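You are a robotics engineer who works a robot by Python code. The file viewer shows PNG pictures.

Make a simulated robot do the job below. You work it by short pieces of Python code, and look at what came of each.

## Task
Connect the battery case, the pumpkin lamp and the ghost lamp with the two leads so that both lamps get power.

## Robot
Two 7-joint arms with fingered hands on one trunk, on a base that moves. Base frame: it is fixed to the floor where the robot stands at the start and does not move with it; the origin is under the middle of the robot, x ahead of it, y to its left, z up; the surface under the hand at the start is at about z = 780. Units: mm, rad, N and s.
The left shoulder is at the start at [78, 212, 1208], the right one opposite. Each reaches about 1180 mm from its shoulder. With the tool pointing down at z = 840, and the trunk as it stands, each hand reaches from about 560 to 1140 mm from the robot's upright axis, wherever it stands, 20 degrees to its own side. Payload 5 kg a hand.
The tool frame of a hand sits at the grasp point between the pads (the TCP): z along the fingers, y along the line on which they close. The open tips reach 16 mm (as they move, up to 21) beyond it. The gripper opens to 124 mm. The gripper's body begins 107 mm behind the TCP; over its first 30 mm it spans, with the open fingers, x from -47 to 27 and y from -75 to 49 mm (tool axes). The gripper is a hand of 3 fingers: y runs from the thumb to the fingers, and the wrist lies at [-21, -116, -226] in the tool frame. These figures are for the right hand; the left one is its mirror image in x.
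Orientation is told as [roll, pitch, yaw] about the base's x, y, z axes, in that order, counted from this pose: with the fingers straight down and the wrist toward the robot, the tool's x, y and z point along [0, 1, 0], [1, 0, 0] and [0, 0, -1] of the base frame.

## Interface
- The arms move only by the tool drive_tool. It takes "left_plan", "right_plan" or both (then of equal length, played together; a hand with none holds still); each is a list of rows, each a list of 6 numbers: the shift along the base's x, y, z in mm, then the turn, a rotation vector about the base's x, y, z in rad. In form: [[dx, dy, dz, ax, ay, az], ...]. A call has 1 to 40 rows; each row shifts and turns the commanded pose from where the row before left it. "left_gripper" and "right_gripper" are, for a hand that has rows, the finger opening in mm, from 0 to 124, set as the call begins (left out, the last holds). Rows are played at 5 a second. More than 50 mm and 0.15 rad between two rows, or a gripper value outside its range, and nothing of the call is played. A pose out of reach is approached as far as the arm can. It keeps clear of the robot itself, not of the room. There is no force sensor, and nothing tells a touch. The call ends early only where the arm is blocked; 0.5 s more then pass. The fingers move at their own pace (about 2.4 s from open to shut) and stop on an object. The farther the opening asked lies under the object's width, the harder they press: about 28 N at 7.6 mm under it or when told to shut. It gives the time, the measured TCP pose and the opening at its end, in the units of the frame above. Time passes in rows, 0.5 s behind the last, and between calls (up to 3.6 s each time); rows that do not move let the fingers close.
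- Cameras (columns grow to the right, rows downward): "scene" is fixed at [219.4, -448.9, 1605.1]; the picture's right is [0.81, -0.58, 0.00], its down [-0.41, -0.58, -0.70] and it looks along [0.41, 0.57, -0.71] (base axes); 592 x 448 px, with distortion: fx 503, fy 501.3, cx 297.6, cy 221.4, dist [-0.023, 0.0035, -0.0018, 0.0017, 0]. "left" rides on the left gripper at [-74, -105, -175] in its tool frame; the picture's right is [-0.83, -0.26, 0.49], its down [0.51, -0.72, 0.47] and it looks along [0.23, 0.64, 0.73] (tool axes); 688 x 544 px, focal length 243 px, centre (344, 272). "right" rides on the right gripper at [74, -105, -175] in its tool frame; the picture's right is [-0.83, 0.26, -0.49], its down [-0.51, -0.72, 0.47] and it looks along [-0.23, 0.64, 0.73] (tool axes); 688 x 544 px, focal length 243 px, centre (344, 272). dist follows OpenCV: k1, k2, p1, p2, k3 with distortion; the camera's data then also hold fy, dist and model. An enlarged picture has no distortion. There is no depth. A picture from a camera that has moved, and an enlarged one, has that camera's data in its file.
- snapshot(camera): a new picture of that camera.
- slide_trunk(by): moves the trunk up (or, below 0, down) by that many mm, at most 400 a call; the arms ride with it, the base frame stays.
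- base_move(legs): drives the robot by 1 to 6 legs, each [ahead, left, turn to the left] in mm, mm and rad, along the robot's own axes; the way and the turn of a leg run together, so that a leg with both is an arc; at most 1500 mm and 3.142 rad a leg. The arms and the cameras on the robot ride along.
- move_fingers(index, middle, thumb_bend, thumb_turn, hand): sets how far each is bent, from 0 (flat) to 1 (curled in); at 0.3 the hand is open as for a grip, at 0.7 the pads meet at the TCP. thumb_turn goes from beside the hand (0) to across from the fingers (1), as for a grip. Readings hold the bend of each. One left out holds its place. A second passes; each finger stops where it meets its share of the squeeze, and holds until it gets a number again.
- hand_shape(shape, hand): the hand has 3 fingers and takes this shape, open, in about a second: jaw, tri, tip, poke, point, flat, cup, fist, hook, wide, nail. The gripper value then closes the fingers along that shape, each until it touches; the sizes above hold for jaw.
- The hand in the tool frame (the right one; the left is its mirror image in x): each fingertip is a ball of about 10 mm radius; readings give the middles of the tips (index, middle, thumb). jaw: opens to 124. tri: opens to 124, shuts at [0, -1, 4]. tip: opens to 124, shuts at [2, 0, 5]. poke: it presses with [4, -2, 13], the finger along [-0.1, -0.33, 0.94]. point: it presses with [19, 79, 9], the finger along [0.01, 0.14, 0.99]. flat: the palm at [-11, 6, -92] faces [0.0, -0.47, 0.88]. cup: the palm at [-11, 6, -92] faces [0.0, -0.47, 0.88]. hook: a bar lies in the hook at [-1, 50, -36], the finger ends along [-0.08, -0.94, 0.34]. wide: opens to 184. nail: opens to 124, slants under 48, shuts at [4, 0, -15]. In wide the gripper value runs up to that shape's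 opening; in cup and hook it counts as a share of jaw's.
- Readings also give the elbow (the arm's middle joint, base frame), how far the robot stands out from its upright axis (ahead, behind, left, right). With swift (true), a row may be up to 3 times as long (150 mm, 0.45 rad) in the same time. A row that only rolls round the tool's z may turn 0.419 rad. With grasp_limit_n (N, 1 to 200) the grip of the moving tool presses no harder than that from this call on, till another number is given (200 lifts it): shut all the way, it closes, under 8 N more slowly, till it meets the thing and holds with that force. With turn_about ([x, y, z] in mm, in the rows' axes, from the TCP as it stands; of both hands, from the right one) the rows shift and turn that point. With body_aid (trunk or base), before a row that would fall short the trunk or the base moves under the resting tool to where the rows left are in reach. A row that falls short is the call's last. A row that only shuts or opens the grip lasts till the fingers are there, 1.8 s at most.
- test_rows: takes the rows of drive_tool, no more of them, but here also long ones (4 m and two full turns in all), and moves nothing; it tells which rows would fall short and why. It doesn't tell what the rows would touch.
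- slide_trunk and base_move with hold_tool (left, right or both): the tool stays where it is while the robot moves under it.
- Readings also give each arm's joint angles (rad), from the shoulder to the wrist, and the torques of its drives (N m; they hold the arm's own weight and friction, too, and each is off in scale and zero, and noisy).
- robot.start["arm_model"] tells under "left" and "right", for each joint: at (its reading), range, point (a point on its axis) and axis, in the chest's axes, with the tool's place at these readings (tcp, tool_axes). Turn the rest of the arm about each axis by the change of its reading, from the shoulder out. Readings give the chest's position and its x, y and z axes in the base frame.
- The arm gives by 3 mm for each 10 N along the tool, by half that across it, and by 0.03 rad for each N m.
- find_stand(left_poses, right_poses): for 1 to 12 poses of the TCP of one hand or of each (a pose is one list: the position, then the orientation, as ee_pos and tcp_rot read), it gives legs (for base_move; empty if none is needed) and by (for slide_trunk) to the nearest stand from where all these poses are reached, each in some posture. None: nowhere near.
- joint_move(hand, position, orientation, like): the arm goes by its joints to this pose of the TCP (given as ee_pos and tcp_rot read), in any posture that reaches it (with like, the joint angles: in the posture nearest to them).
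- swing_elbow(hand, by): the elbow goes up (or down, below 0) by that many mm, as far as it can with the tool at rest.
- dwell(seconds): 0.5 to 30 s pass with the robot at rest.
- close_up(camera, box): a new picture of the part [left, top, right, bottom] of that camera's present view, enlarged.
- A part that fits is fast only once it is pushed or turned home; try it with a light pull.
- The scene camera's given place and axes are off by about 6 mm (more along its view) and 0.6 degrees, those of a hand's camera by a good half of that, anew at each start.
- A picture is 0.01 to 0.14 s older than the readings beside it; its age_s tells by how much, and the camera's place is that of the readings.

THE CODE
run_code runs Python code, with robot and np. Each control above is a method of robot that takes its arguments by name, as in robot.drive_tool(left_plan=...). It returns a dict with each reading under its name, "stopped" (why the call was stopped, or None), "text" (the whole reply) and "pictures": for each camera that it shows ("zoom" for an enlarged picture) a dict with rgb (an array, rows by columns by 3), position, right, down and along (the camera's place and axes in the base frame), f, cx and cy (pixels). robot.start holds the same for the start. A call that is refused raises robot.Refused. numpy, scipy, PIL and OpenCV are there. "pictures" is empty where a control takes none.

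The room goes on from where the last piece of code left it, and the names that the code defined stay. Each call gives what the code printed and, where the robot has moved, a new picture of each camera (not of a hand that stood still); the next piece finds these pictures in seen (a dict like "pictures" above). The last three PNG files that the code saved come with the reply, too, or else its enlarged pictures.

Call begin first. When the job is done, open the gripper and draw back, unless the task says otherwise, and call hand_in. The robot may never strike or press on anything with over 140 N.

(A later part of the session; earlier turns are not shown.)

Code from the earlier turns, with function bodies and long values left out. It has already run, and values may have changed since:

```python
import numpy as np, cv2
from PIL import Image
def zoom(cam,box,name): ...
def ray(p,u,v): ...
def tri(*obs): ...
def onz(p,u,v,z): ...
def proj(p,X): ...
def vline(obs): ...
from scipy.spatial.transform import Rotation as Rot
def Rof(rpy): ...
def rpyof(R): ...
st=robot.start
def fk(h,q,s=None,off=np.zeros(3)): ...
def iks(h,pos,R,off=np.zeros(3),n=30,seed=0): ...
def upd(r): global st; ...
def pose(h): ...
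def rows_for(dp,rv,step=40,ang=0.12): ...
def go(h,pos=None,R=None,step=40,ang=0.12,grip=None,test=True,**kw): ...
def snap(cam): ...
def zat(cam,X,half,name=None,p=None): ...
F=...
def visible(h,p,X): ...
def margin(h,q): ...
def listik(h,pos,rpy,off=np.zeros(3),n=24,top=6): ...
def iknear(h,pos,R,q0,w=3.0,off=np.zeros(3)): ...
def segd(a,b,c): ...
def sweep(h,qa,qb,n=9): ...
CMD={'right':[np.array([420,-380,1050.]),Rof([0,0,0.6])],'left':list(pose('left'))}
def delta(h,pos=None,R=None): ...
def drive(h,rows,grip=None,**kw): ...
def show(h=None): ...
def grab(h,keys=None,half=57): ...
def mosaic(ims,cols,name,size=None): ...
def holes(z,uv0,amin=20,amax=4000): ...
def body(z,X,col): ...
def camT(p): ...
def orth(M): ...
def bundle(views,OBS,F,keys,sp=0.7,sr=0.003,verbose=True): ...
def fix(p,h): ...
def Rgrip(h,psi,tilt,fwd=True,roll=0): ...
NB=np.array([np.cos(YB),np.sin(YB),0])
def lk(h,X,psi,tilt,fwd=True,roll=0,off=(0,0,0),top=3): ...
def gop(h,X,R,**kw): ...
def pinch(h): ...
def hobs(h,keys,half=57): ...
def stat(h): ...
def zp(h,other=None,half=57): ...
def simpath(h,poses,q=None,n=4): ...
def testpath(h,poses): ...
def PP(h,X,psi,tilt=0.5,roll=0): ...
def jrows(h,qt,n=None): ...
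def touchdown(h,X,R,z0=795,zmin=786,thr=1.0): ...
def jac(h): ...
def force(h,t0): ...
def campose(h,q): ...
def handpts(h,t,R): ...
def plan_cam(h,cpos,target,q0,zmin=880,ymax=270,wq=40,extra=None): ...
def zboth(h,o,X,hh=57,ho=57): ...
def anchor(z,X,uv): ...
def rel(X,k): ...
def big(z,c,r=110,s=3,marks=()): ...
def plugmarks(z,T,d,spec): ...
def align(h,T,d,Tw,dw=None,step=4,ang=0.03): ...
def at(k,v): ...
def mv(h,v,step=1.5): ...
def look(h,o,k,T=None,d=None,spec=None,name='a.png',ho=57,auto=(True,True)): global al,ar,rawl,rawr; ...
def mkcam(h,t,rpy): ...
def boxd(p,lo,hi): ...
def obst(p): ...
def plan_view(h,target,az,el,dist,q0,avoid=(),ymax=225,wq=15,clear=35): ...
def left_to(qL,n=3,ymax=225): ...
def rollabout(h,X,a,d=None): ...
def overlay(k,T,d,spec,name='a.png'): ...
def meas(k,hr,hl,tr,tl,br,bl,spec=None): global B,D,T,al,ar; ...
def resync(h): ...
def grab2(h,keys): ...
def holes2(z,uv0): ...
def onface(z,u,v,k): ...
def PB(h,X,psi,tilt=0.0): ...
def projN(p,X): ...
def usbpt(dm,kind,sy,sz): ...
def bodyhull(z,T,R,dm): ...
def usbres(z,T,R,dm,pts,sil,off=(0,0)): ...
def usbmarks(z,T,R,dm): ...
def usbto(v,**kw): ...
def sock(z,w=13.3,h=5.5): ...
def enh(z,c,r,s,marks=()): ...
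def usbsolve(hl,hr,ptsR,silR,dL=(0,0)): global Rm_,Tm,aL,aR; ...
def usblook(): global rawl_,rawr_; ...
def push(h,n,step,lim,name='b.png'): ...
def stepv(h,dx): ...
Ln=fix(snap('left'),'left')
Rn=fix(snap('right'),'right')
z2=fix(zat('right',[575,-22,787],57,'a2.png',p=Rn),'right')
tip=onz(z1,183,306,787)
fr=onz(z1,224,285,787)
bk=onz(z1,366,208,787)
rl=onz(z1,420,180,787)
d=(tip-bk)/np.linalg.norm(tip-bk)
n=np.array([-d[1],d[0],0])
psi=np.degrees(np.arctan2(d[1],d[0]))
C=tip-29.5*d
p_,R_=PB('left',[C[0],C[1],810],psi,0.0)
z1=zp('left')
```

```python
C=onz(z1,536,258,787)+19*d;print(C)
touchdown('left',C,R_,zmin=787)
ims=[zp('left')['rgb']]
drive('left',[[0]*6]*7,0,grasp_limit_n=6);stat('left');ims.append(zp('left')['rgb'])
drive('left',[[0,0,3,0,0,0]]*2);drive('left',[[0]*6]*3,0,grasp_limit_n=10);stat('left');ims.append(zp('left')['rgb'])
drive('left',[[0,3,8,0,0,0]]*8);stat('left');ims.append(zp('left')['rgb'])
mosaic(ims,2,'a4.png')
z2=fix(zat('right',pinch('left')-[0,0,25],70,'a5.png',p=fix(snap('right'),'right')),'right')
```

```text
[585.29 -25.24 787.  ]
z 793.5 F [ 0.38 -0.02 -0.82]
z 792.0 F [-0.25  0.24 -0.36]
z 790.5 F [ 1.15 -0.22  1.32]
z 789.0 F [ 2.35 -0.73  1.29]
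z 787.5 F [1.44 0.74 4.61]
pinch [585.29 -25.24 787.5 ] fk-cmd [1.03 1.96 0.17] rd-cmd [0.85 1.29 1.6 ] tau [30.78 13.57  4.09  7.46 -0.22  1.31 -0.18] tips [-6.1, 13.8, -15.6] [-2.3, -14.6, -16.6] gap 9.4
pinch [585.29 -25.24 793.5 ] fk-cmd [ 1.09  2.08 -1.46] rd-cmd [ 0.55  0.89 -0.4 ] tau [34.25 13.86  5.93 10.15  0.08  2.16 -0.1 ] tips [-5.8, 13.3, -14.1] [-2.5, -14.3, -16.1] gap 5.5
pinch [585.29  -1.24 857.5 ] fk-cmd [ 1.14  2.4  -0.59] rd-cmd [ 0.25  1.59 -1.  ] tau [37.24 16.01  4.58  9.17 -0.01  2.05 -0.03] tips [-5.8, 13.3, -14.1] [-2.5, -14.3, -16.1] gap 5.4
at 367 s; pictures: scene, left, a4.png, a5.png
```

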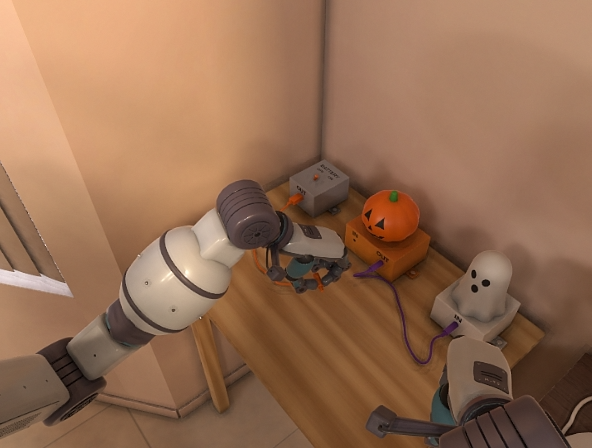

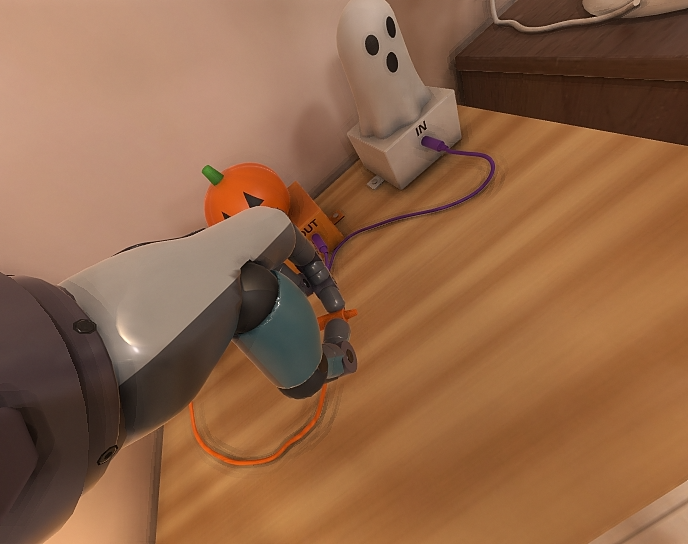

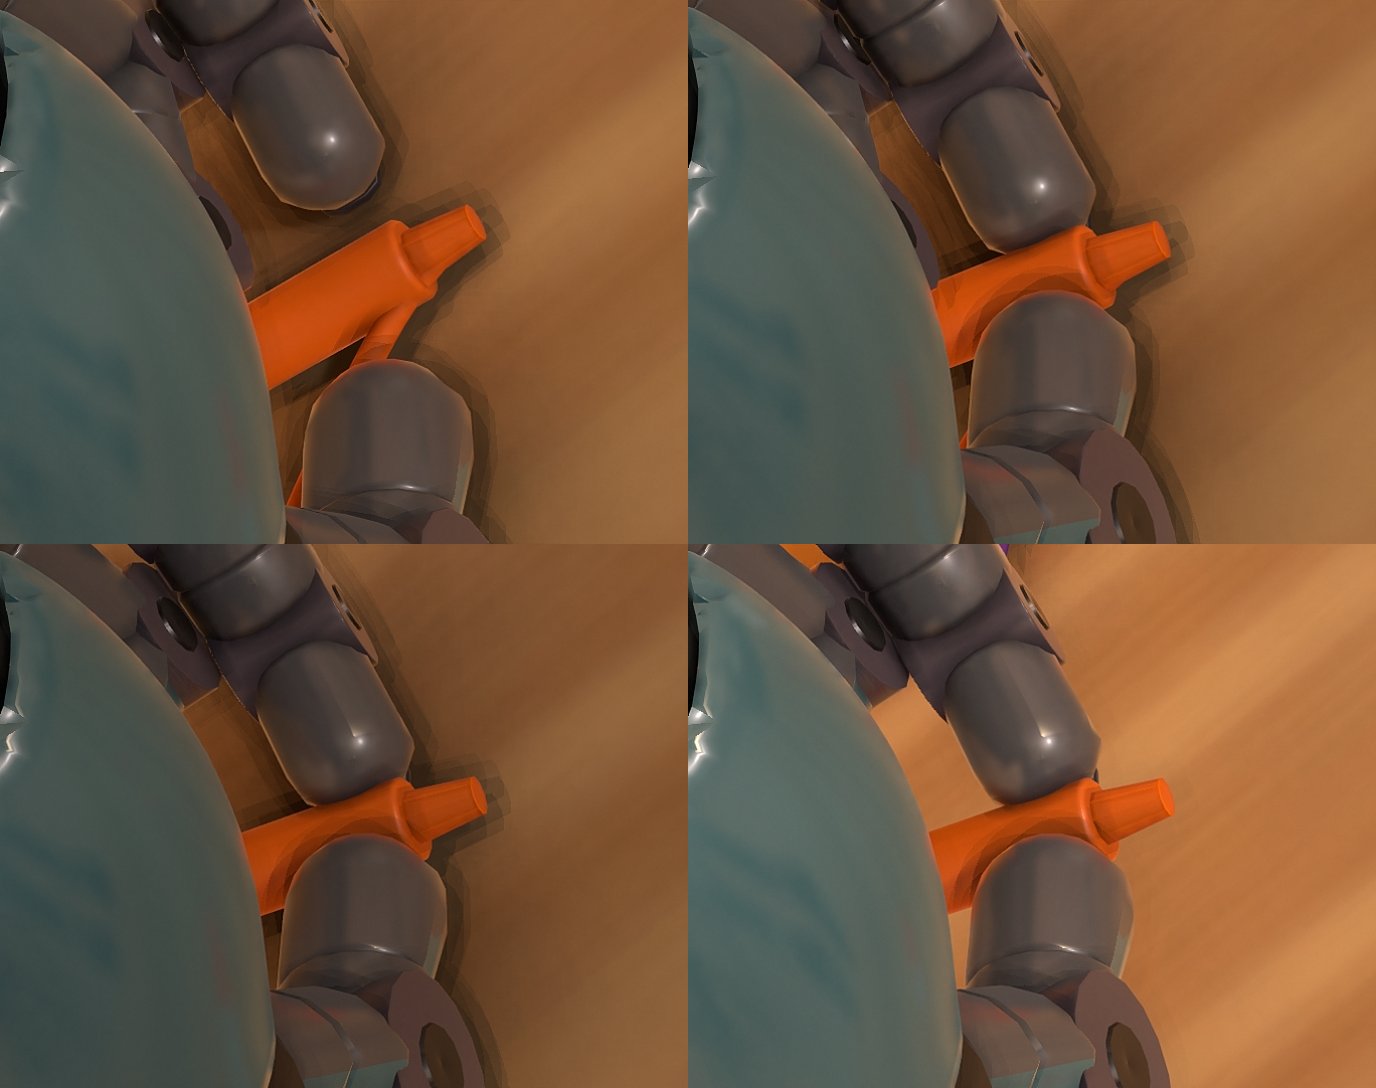

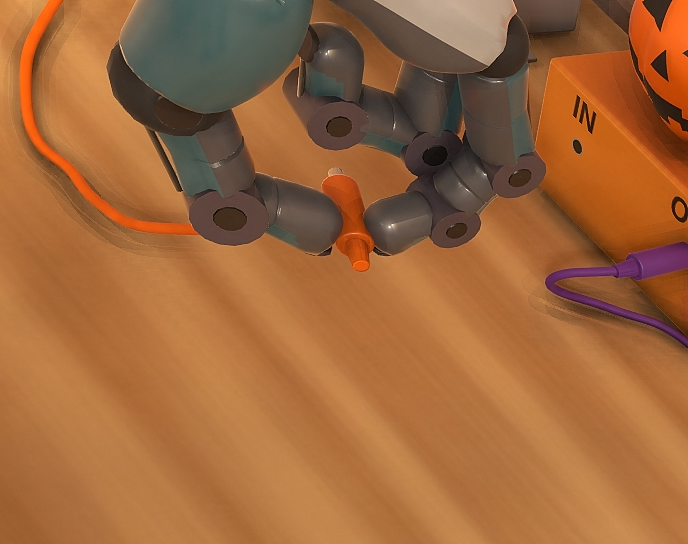

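```python
path=[PB('left',[590,20,855],40,0.0),PB('left',[600,35,845],-10,0.0),PB('left',[620,40,800],-12,0.0)]
simpath('left',path);testpath('left',path)
for p_,R_ in path:
    r=go('left',p_,R_,step=10,ang=0.07);show('left');print(st['stands out'][2]+st['robot x, y, heading'][1])
    if r['stopped']:break
z2=fix(zat('right',pinch('left')-[10,0,5],57,'a6.png',p=fix(snap('right'),'right')),'right')
```

```text
[593.  23. 840.] [ 0.89  0.58 -0.    1.81  1.06 -1.62 -0.58] e 0.0 m 0.39 elbow [150. 166. 849.] wrist [ 535.  125. 1066.]
[604.  34. 830.] [ 1.13  0.6  -0.2   1.46  1.36 -1.94 -1.36] e 0.0 m 0.07 elbow [230. 167. 903.] wrist [ 645.  145. 1056.]
[624.  39. 785.] [ 1.15  0.58 -0.24  1.34  1.32 -1.9  -1.49] e 0.0 m 0.11 elbow [239. 157. 903.] wrist [ 669.  148. 1011.]
every row is in reach
left cmd [593.06  22.57 840.  ] [-0.0, -0.0, -0.873] read [592.1  24.5 840.2] [-0.005, -0.006, -0.869] gap 5.4 elbow [148. 170. 855.] q [ 0.89  0.6  -0.01  1.81  1.08 -1.6  -0.57]
262.3
left cmd [603.94  34.31 830.  ] [0.0, 0.0, -1.745] read [601.1  35.4 828. ] [0.001, -0.001, -1.743] gap 5.4 elbow [219. 209. 944.] q [ 1.18  0.73 -0.39  1.46  1.53 -1.79 -1.34]
302.3
left cmd [623.91  39.17 785.  ] [0.0, 0.0, -1.78] read [623.9  40.4 783.3] [-0.003, 0.0, -1.774] gap 5.4 elbow [232. 195. 936.] q [ 1.2   0.69 -0.43  1.33  1.48 -1.77 -1.46]
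292.3
at 374 s; pictures: scene, left, a6.png
```

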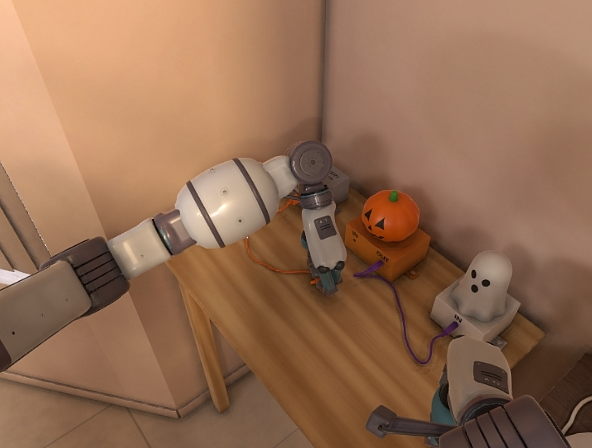

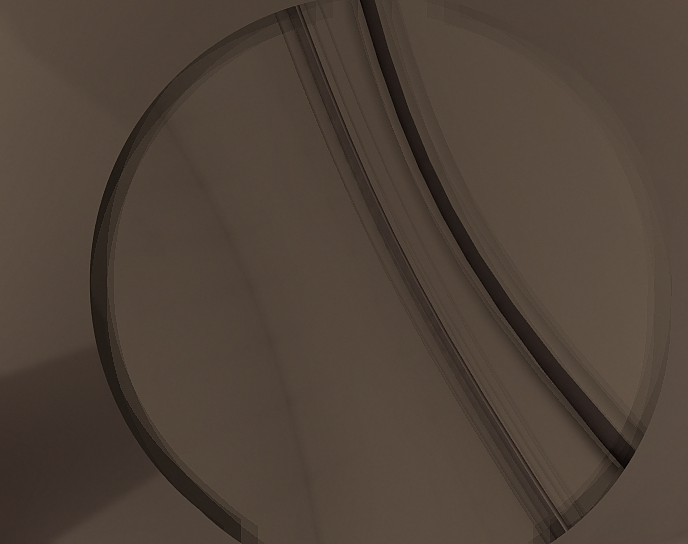

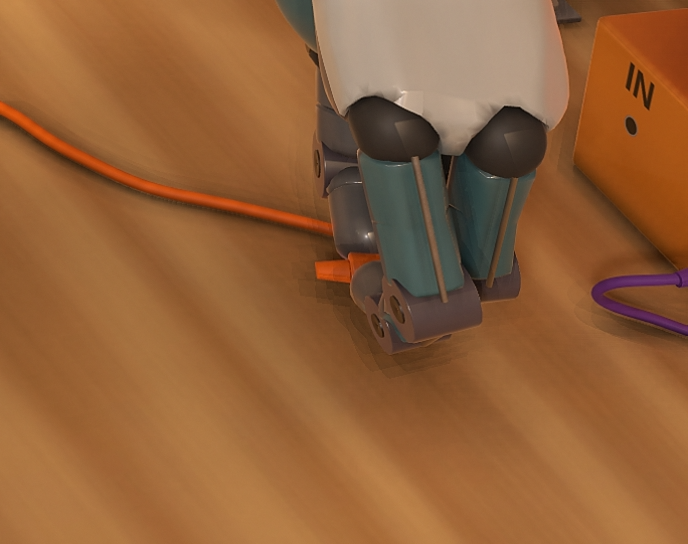

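```python
R_=CMD['left'][1];t0=np.array(st['left_joint torques'])
gop('left',[620,40,794],R_,step=3);gop('left',[620,40,791.5],R_,step=1.5);print(force('left',t0))
drive('left',[[0]*6]*5,28)
gop('left',[618,40,835],R_,step=8)
for p_,R_ in [PB('left',[600,60,880],40,0.0),PB('left',[600,110,890],100,0.0)]:
    r=go('left',p_,R_,step=20,ang=0.09);show('left')
z1=fix(zat('left',[625,38,787],57,'a7.png',p=fix(snap('left'),'left')),'left');z2=fix(zat('right',[625,38,787],57,'a8.png',p=fix(snap('right'),'right')),'right')
```

```text
[-0.17  0.03  0.57]
left cmd [603.06  62.57 865.  ] [0.0, 0.0, -0.873] read [601.6  63.5 865.3] [-0.003, 0.0, -0.875] gap 29.2 elbow [139. 272. 952.] q [ 0.98  0.9  -0.26  1.75  1.34 -1.37 -0.52]
left cmd [599.31 113.94 875.  ] [0.0, 0.0, 0.175] read [599.7 115.4 873.4] [-0.01, -0.002, 0.172] gap 29.2 elbow [ 99. 268. 933.] q [ 0.84  0.89 -0.16  1.98  0.67 -1.45  0.57]
at 385 s; pictures: scene, left, a7.png, a8.png
```

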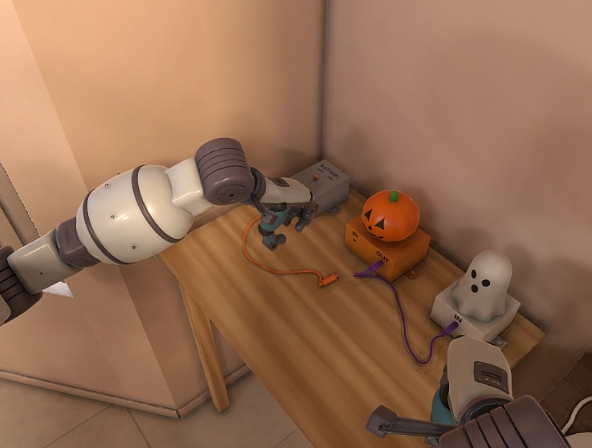

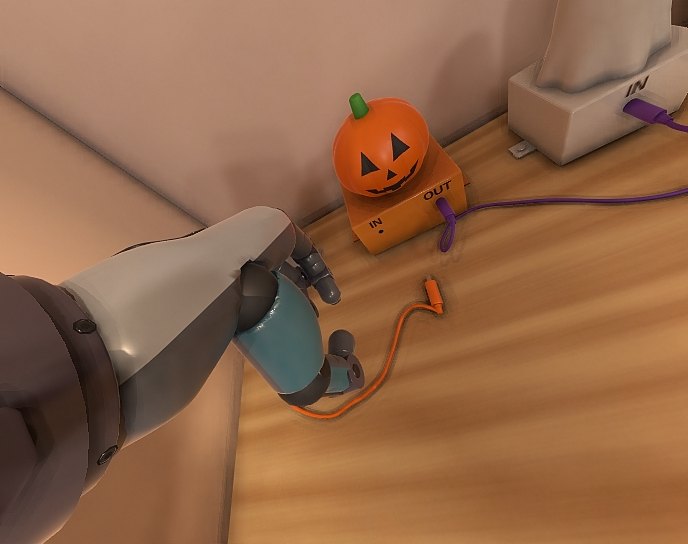

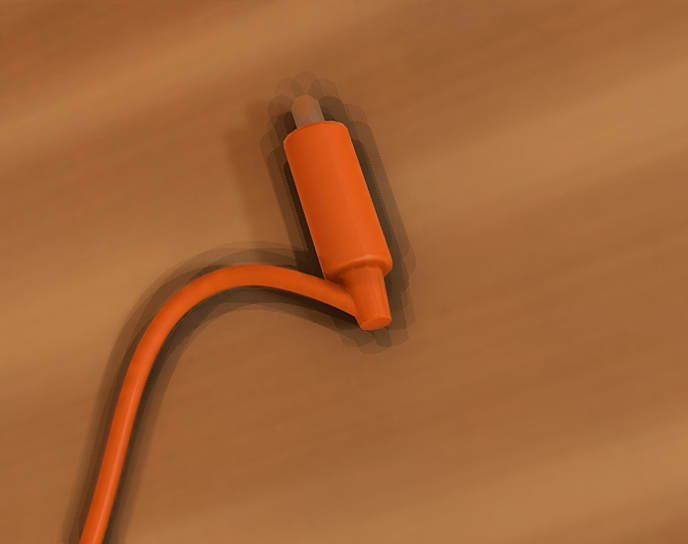

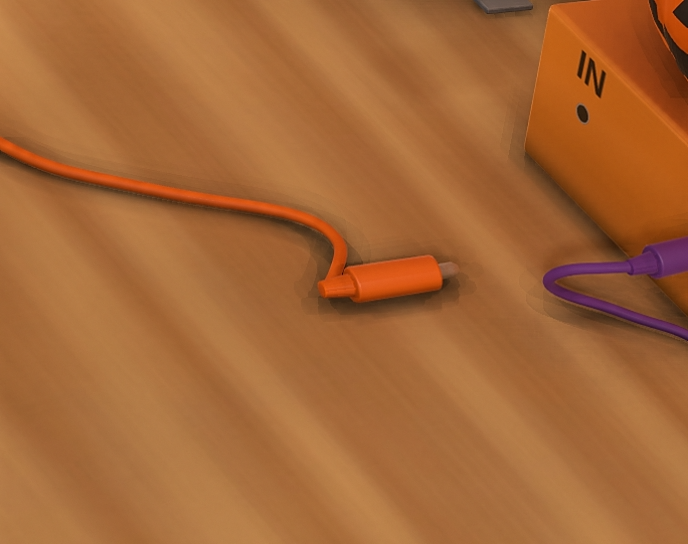

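```python
upd(robot.swing_elbow(hand='left',by=-130));show('left')
print(tri((z1,304,100),(z2,458,268)),tri((z1,376,323),(z2,320,289)))
tip=onz(z1,304,100,787);rl=onz(z1,376,323,787);d=(tip-rl)/np.linalg.norm(tip-rl);n=np.array([-d[1],d[0],0]);psi=np.degrees(np.arctan2(d[1],d[0]));C=tip-24.5*d;print(tip,rl,psi,C)
for a,b in [((300,283),(340,255)),((245,275),(332,233)),((185,295),(300,213))]:
    c=onz(z1,*a,784);print('behind tip %.1f, left %.1f'%((tip-c)@d,(c-tip)@n),tri((z1,*a),(z2,*b)))
path=[PP('left',[600,70,890],-50,0.3),PP('left',[C[0],C[1],850],psi,0.55),PP('left',[C[0],C[1],790],psi,0.55),PP('left',[660,66,830],2.5,0.55,-0.5),PP('left',[722,68,822],6,0.42,-0.5)]
simpath('left',path);testpath('left',path)
```

```text
left cmd [599.31 113.94 875.  ] [0.0, 0.0, 0.175] read [597.8 116.5 875.8] [0.0, -0.003, 0.178] gap 29.2 elbow [148.  94. 808.] q [ 0.85  0.4   0.2   1.98  0.34 -1.72  0.11]
(array([665.02,  33.79, 785.14]), [0.4, 0.4]) (array([615.75,  36.56, 785.36]), [0.03, 0.03])
[663.47  33.75 787.  ] [615.13  36.46 787.  ] -3.2090663440496443 [639.01  35.12 787.  ]
behind tip 35.8, left 11.1 (array([627.03,  46.17, 789.19]), [0.92, 0.92])
behind tip 31.2, left 20.5 (array([630.11,  55.05, 791.22]), [0.03, 0.03])
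behind tip 31.7, left 32.7 (array([627.74,  67.07, 791.49]), [2.18, 2.18])
[600.  70. 874.] [ 0.83  0.17  0.26  2.08  0.04 -1.73  0.55] e 0.0 m 0.27 elbow [149.  -7. 772.] wrist [ 456.   62. 1084.]
[643.  35. 835.] [ 0.82 -0.12  0.15  1.98 -0.68 -1.56  1.3 ] e 0.0 m 0.28 elbow [ 145. -151.  764.] wrist [ 501.  -73. 1016.]
[643.  35. 775.] [ 0.75 -0.12  0.15  1.91 -0.67 -1.45  1.37] e 0.0 m 0.28 elbow [ 115. -152.  753.] wrist [501. -73. 956.]
[665.  59. 817.] [ 0.98 -0.15  0.44  1.87 -0.36 -1.73  1.35] e 0.0 m 0.25 elbow [ 209. -157.  796.] wrist [ 529.   38. 1031.]
[725.  61. 809.] [ 1.11 -0.11  0.42  1.63 -0.41 -1.75  1.39] e 0.0 m 0.26 elbow [ 265. -135.  831.] wrist [ 615.   42. 1037.]
every row is in reach
at 387 s; pictures: scene
```

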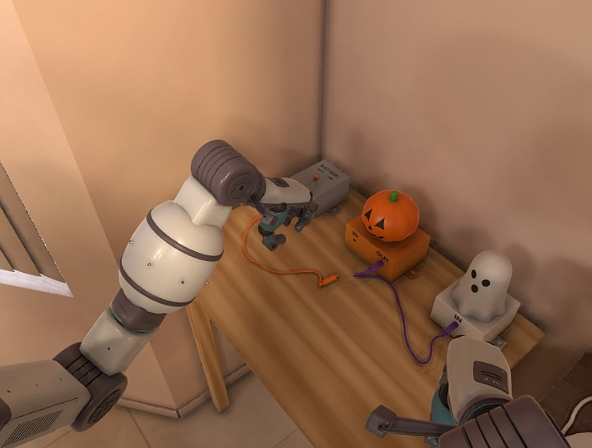

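```python
Ln=fix(snap('left'),'left');print('purple loop',tri((Ln,446,250),(z2,546,283)))
for p_,R_ in [PP('left',[600,70,890],-50,0.3),PP('left',[C[0],C[1],850],psi,0.55),PP('left',[C[0],C[1],812],psi,0.55)]:
    r=go('left',p_,R_,step=20,ang=0.09,grip=26);show('left')
    if r['stopped']:break
z1=zp('left');Image.fromarray(z1['rgb']).save('a9.png');print(proj(z1,tip),proj(z1,tip-38*d))
```

```text
purple loop (array([679.81,   4.16, 800.54]), [0.38, 0.38])
left cmd [600.39  69.53 874.49] [-0.3, 0.0, 0.698] read [600.4  72.5 873.2] [-0.304, -0.005, 0.705] gap 25.8 elbow [137.  15. 773.] q [ 0.81  0.22  0.23  2.08  0.08 -1.72  0.61]
left cmd [643.43  34.87 835.12] [-0.55, 0.0, 1.515] read [643.9  36.1 834.9] [-0.555, -0.007, 1.515] gap 25.8 elbow [137. -11. 770.] q [ 0.8   0.19 -0.09  1.98 -0.46 -1.73  1.59]
left cmd [643.43  34.87 797.12] [-0.55, 0.0, 1.515] read [642.   36.4 796.3] [-0.555, -0.007, 1.513] gap 25.8 elbow [118. -10. 758.] q [ 0.76  0.19 -0.09  1.94 -0.46 -1.66  1.63]
[505.28 325.22] [264.82 383.16]
at 392 s; pictures: scene, left, a9.png
```

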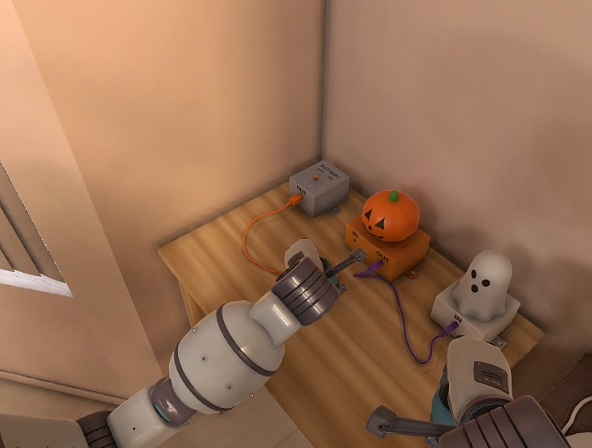

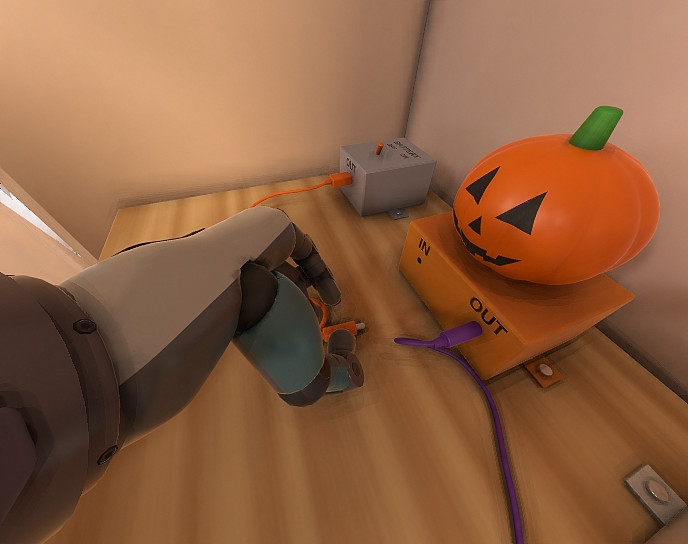

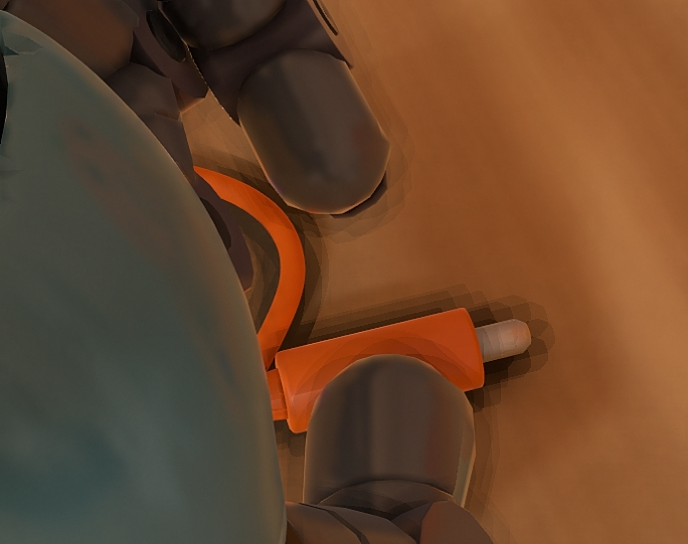

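```python
tip=onz(z1,531,334,787);bk=onz(z1,283,392,787);d=(tip-bk)/np.linalg.norm(tip-bk);psi=np.degrees(np.arctan2(d[1],d[0]));C=tip-25*d+0.7*n;print(tip,psi,np.linalg.norm(tip-bk))
Rg=Rgrip('left',np.radians(psi),0.55)
gop('left',[C[0]+8,C[1],810],Rg,step=5);gop('left',[C[0]+8,C[1],793.5],Rg,step=4);ims=[zp('left')['rgb']]
t0=np.array(st['left_joint torques'])
gop('left',[C[0],C[1],793.5],Rg,step=2);ims.append(zp('left')['rgb'])
for zz in (792,790.5,789,787.5):
    gop('left',[C[0],C[1],zz],Rg,test=False);f=force('left',t0);print(zz,f)
    if f[2]>2.5:break
z1=zp('left');ims.append(z1['rgb']);mosaic(ims,2,'c1.png')
```

```text
[666.69  31.08 787.  ] -3.738929267059417 39.04377210458969
792 [ 2.32  0.96 -1.2 ]
790.5 [2.49 0.82 1.35]
789 [4.26 0.78 5.23]
at 397 s; pictures: scene, left, c1.png
```

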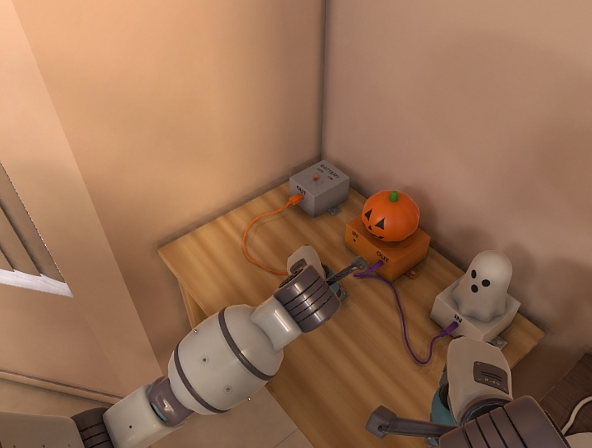

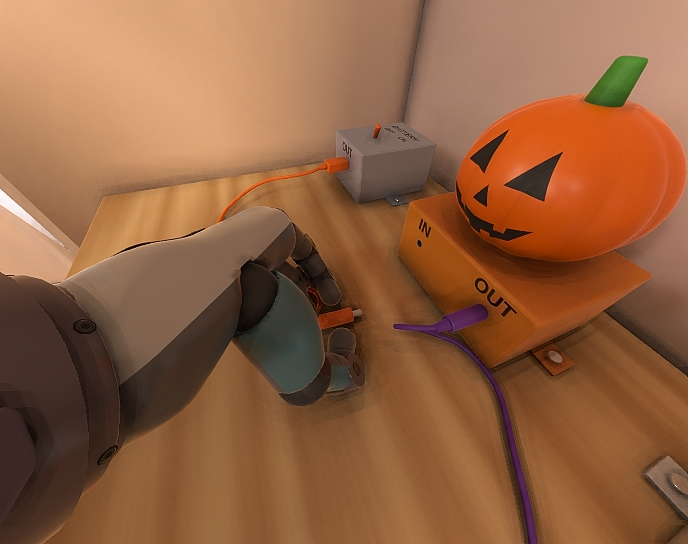

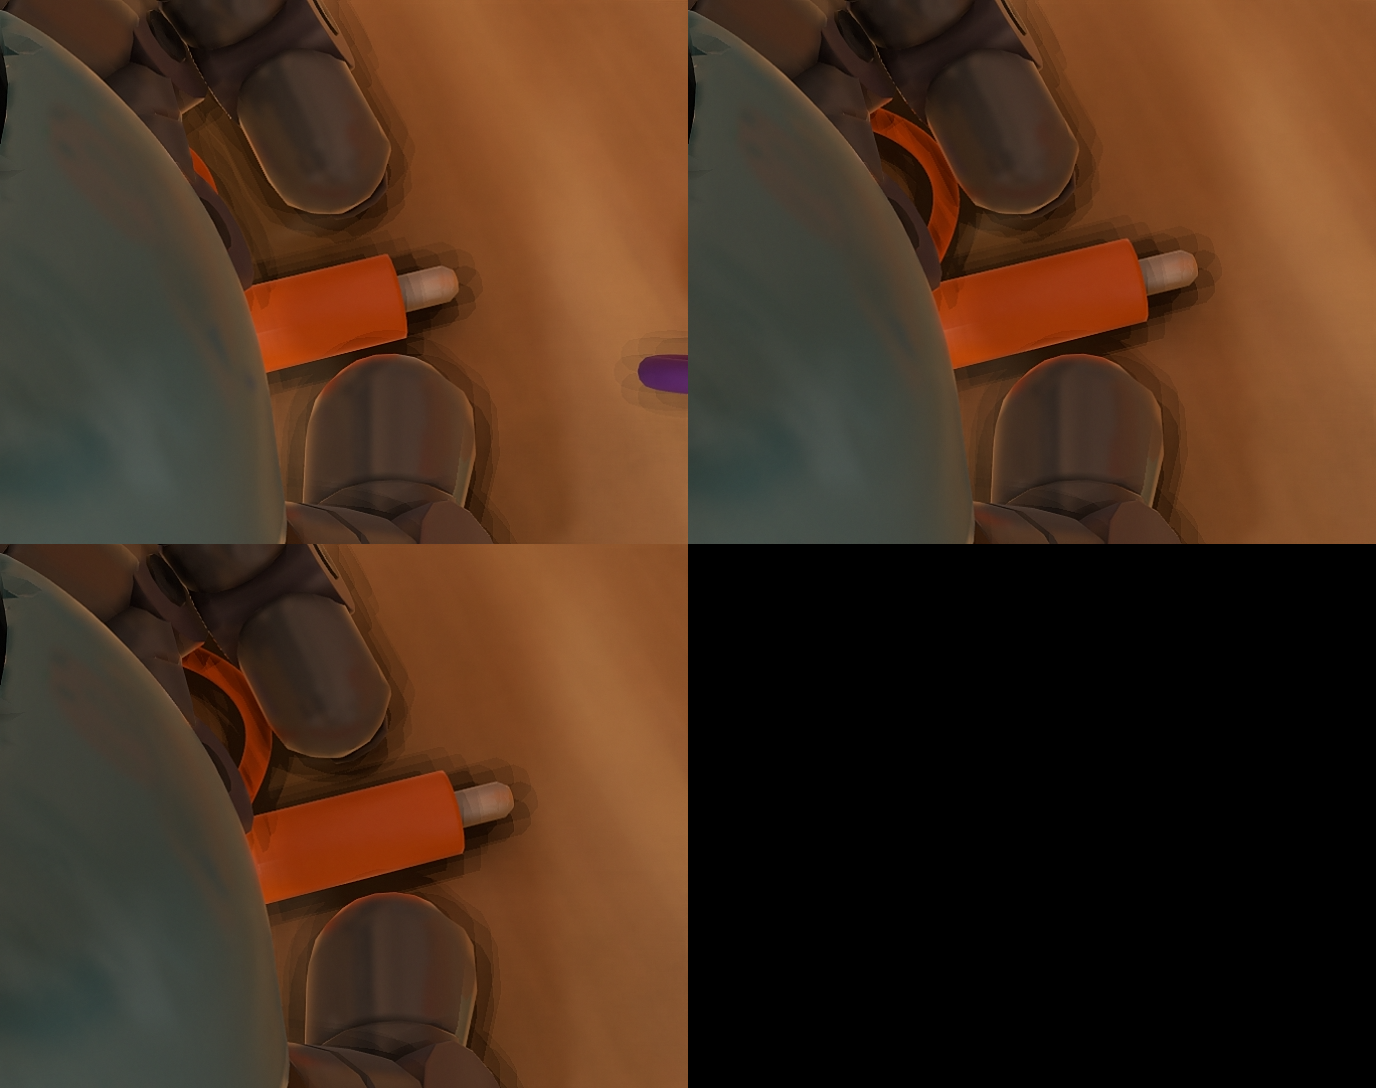

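```python
fr=onz(z1,455,266,787);print('front ahead of pinch',(fr-pinch('left'))@d)
gop('left',[C[0],C[1],792.5],Rg,step=2);C=C-4*d;gop('left',[C[0],C[1],792.5],Rg,step=1.5);gop('left',[C[0],C[1],789],Rg,step=1.2)
z1=zp('left');Image.fromarray(z1['rgb']).save('c2.png');print(force('left',t0),proj(z1,np.r_[pinch('left')[:2],787]+16*d))
```

```text
front ahead of pinch 14.982300561978894
[2.69 0.3  2.79] [459.27 257.  ]
at 400 s; pictures: scene, left, c2.png
```

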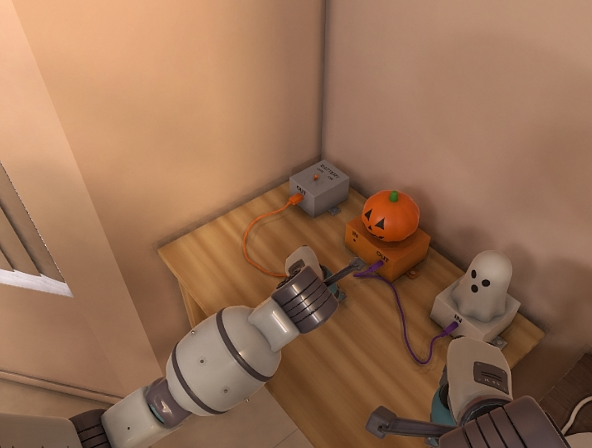

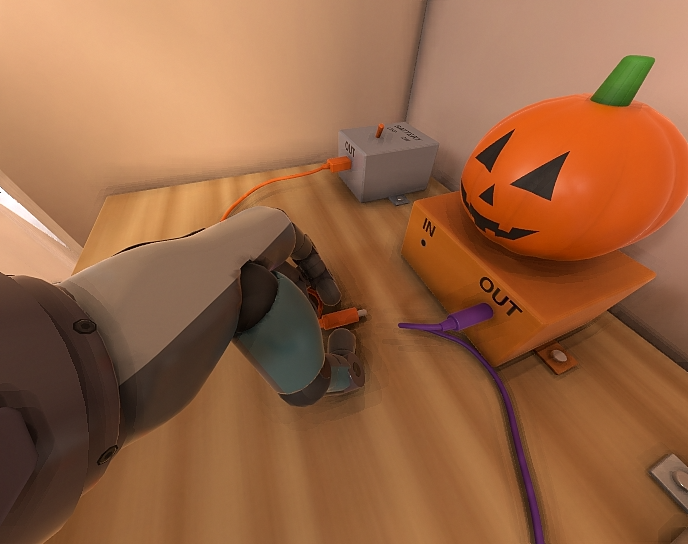

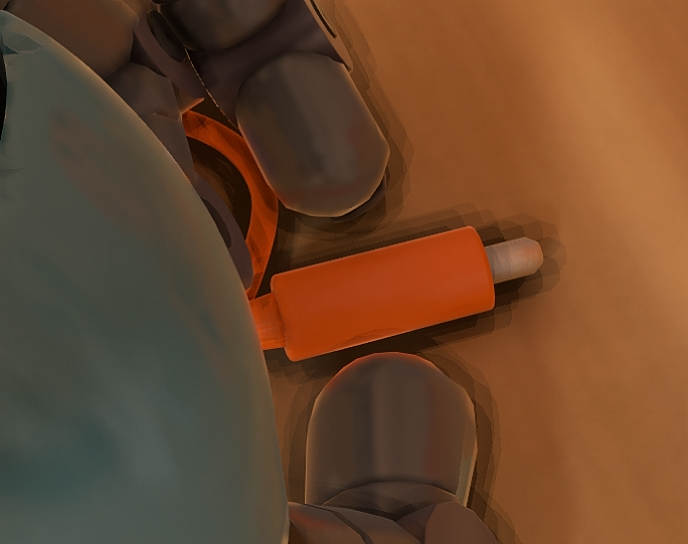

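```python
drive('left',[[0]*6]*7,0,grasp_limit_n=6);stat('left');ims=[zp('left')['rgb']]
drive('left',[[0,0,3,0,0,0]]*2);drive('left',[[0]*6]*4,0,grasp_limit_n=15);stat('left');ims.append(zp('left')['rgb'])
drive('left',[[0,0,8,0,0,0]]*4);stat('left');ims.append(zp('left')['rgb'])
p_,R_=PP('left',at('pin',[-60,0,4]),2.5,0.55,-0.55);go('left',p_,R_,step=8,ang=0.05);drive('left',[[0]*6]*4,0,grasp_limit_n=22);show('left');ims.append(zp('left')['rgb'])
mosaic(ims,2,'c3.png')
```

```text
pinch [637.79  33.67 789.  ] fk-cmd [-0.65  0.93  1.12] rd-cmd [-1.11  1.82  1.08] tau [31.91  6.53  3.11  7.39 -0.88  0.91 -0.37] tips [-6.5, 8.6, -14.0] [-3.2, -17.1, -16.4] gap 5.1
pinch [637.79  33.67 795.  ] fk-cmd [-0.68  2.   -1.03] rd-cmd [ 0.79  1.52 -0.82] tau [36.9   7.66  1.92 10.85 -0.94  2.01 -0.1 ] tips [-6.5, 8.6, -14.0] [-3.7, -16.2, -16.1] gap 2.4
pinch [637.79  33.67 827.  ] fk-cmd [-1.87  1.9  -2.05] rd-cmd [-0.21  0.22 -1.62] tau [38.91  7.9   1.97 10.27 -0.94  1.87 -0.15] tips [-6.5, 8.6, -14.0] [-3.7, -16.2, -16.1] gap 2.4
left cmd [678.81  57.93 809.54] [-0.55, 0.55, 1.614] read [677.8  57.9 808.4] [-0.552, 0.551, 1.618] gap 1.8 elbow [171.   8. 785.] q [ 0.89  0.21  0.13  1.83  0.04 -1.77  1.78]
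at 409 s; pictures: scene, left, c3.png
```

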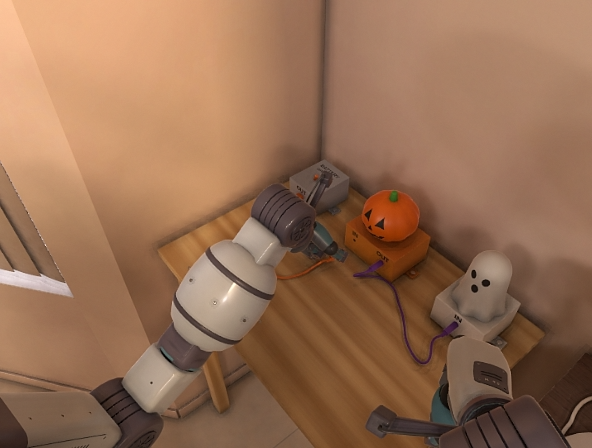

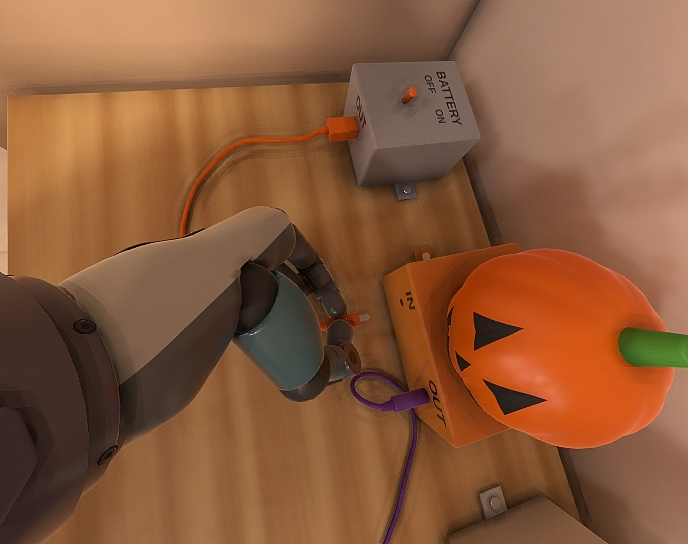

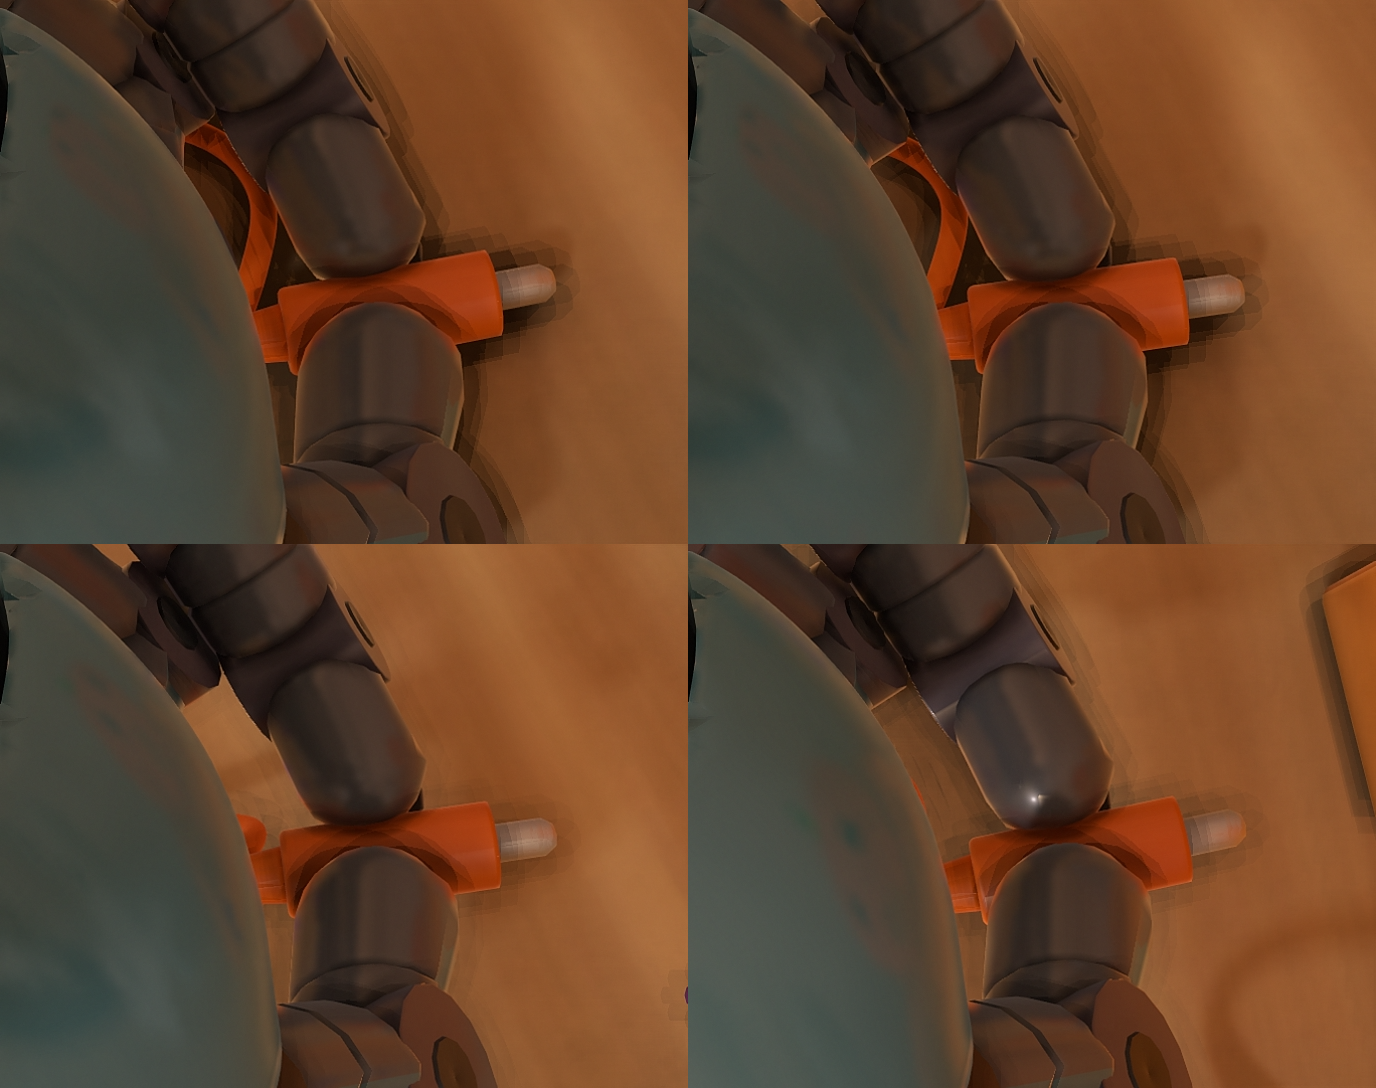

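```python
Rv=Rot.from_rotvec([0,0,-0.55]).as_matrix()@Rot.from_rotvec([0.7,0,0]).as_matrix()@Rof([0,0,np.pi/2]);pv=np.array([660,-105,880.])
path=[([580,-220,950],Rof([0.0,-0.35,0.8])),(pv,Rv)]
simpath('right',path);testpath('right',path)
cl=[obst(p).round() for p in handpts('right',pv,Rv)];print(cl)
if min(cl)>35:
    for p_,R_ in path:
        r=go('right',p_,R_,step=20,ang=0.07)
        if r['stopped']:break
mv('left',[17,0,0],step=5);show()
rawr,rawl=zboth('left','right',F['pin']-20*NB)
Image.fromarray(rawr['rgb']).save('d1.png');Image.fromarray(rawl['rgb']).save('d2.png')
for z in (rawr,rawl):print(proj(z,F['pin']),holes(z,proj(z,F['pin']))[:1])
```

```text
[ 580 -220  950] [ 1.61  0.64 -1.21  2.08  0.71 -0.95  0.66] e 0.0 m 0.43 elbow [ 332. -781. 1033.] wrist [ 466. -368. 1122.]
[ 660. -105.  880.] [ 1.51  0.46 -1.31  1.69  0.63 -0.3   0.44] e 0.0 m 0.82 elbow [ 346. -705.  976.] wrist [ 556. -316.  978.]
every row is in reach
[np.float64(93.0), np.float64(123.0), np.float64(55.0), np.float64(94.0), np.float64(130.0), np.float64(67.0), np.float64(133.0), np.float64(108.0), np.float64(165.0)]
left cmd [695.79  58.67 809.54] [-0.55, 0.55, 1.614] read [694.3  59.2 807.6] [-0.55, 0.551, 1.618] gap 1.8 elbow [183.   6. 791.] q [ 0.92  0.21  0.13  1.78  0.04 -1.76  1.78]
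right cmd [ 660. -105.  880.] [-0.0, -0.7, 1.021] read [ 660.5 -104.6  880.3] [0.002, -0.699, 1.02] gap 26.5 elbow [ 346. -702.  973.] q [ 1.5   0.46 -1.29  1.69  0.67 -0.31  0.4 ]
[479.04 246.3 ] [(np.float64(25.724404094646765), np.float64(497.1282608695652), np.float64(264.5891304347826), 460)]
[404.14 290.87] [(np.float64(5.9620636249775565), np.float64(402.47972972972974), np.float64(285.14864864864865), 296)]
at 414 s; pictures: scene, right, left, d1.png, d2.png
```

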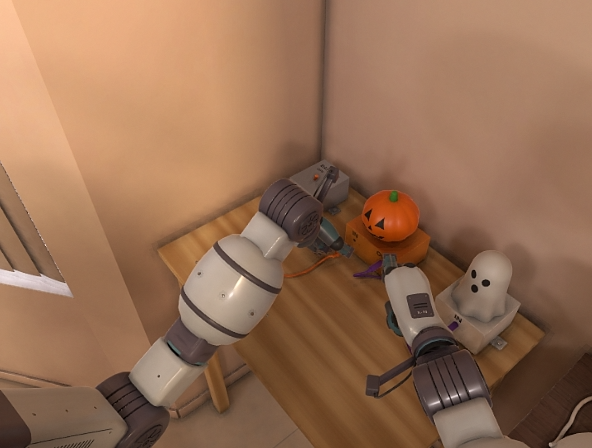

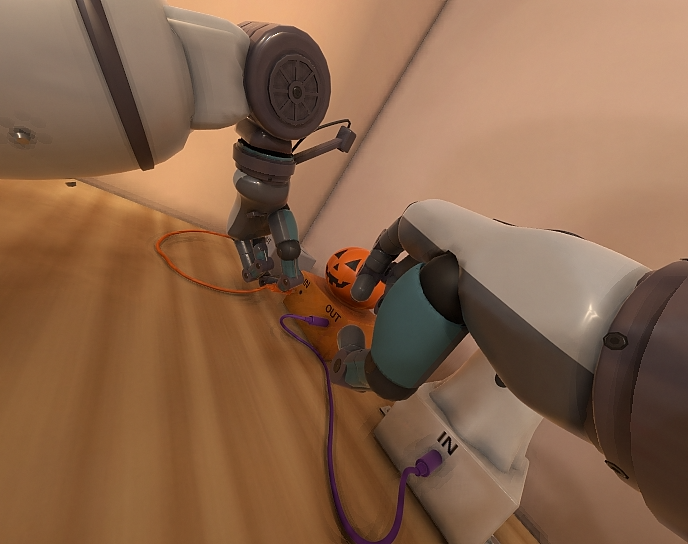

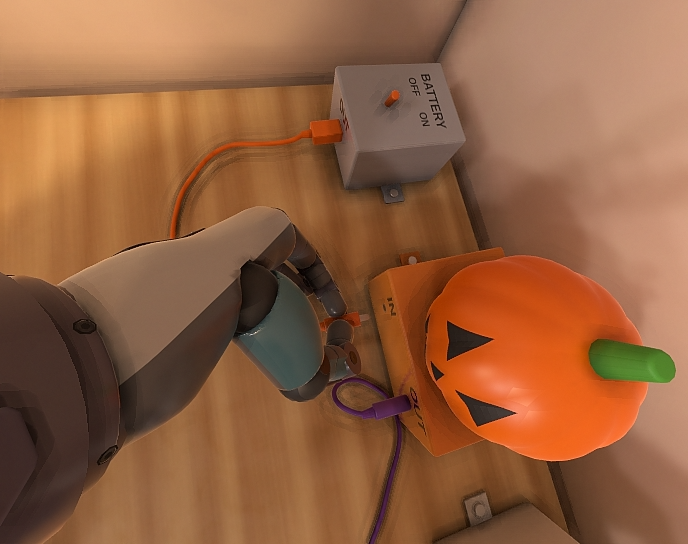

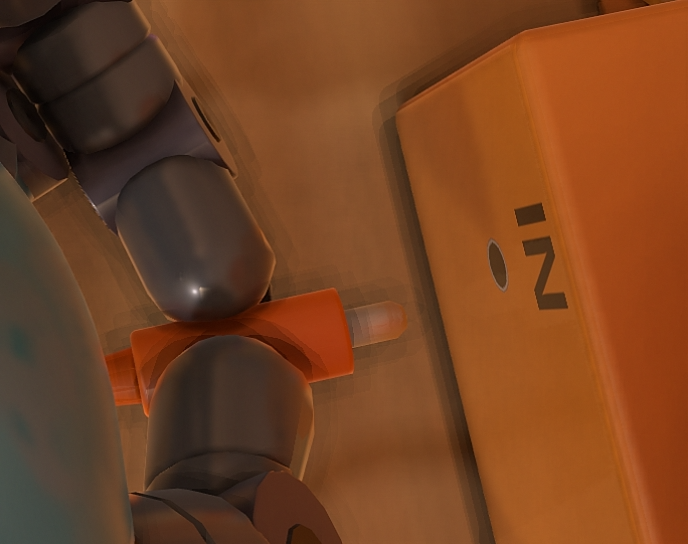

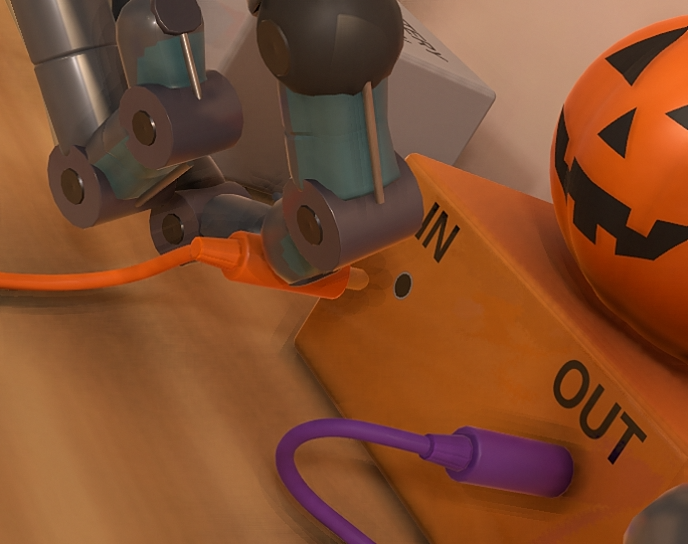

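View /workdir/runs/start0/d1.png

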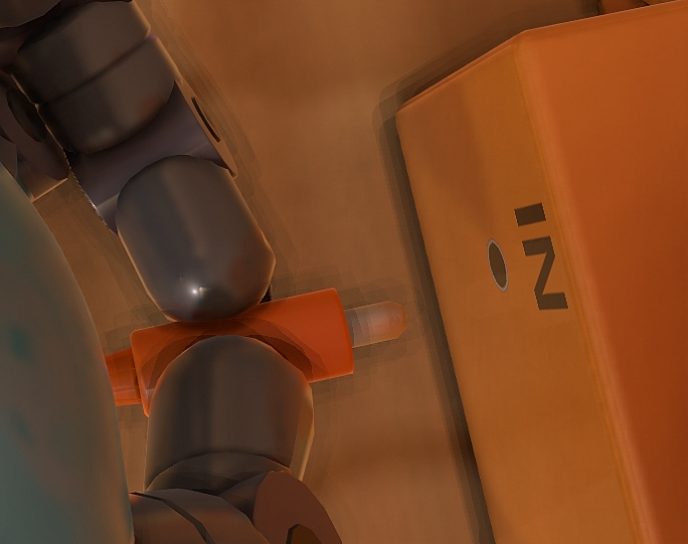

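View /workdir/runs/start0/d2.png

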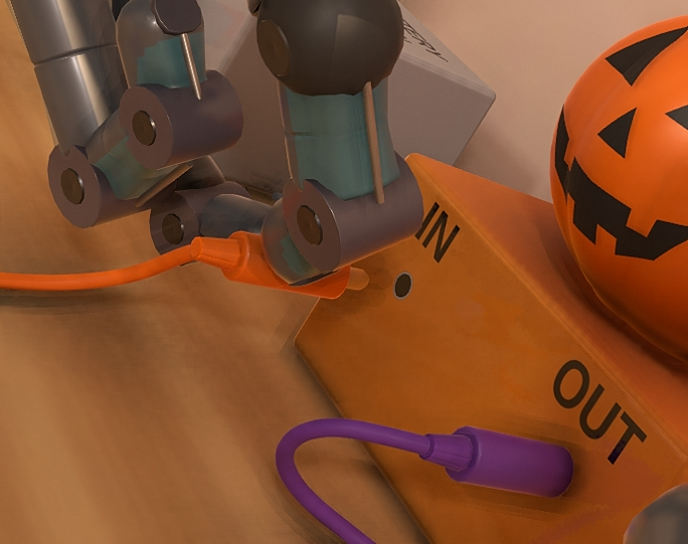

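```python
import inspect
SO=[(0,1.5),(1.5,2.7),(8.8,2.7),(8.8,6.2),(38.3,6.2),(38.3,3.6),(48.5,2.6)]
meas('pin',(497.1,264.6),(402.5,285.1),(407,318),(367,280),(141,373),(238,254),SO)
```

```text
tip [-15.31  -4.52   0.69] [0.03, 0.03]
back [-53.83  -3.87  -2.02] [0.25, 0.25] 38.629162319076706 dir [0.997, -0.017, 0.07]
tip px [406.78 317.91] back px [144.91 373.16]
tip px [367.13 280.04] back px [238.25 253.81]
at 414 s; pictures: a.png
```

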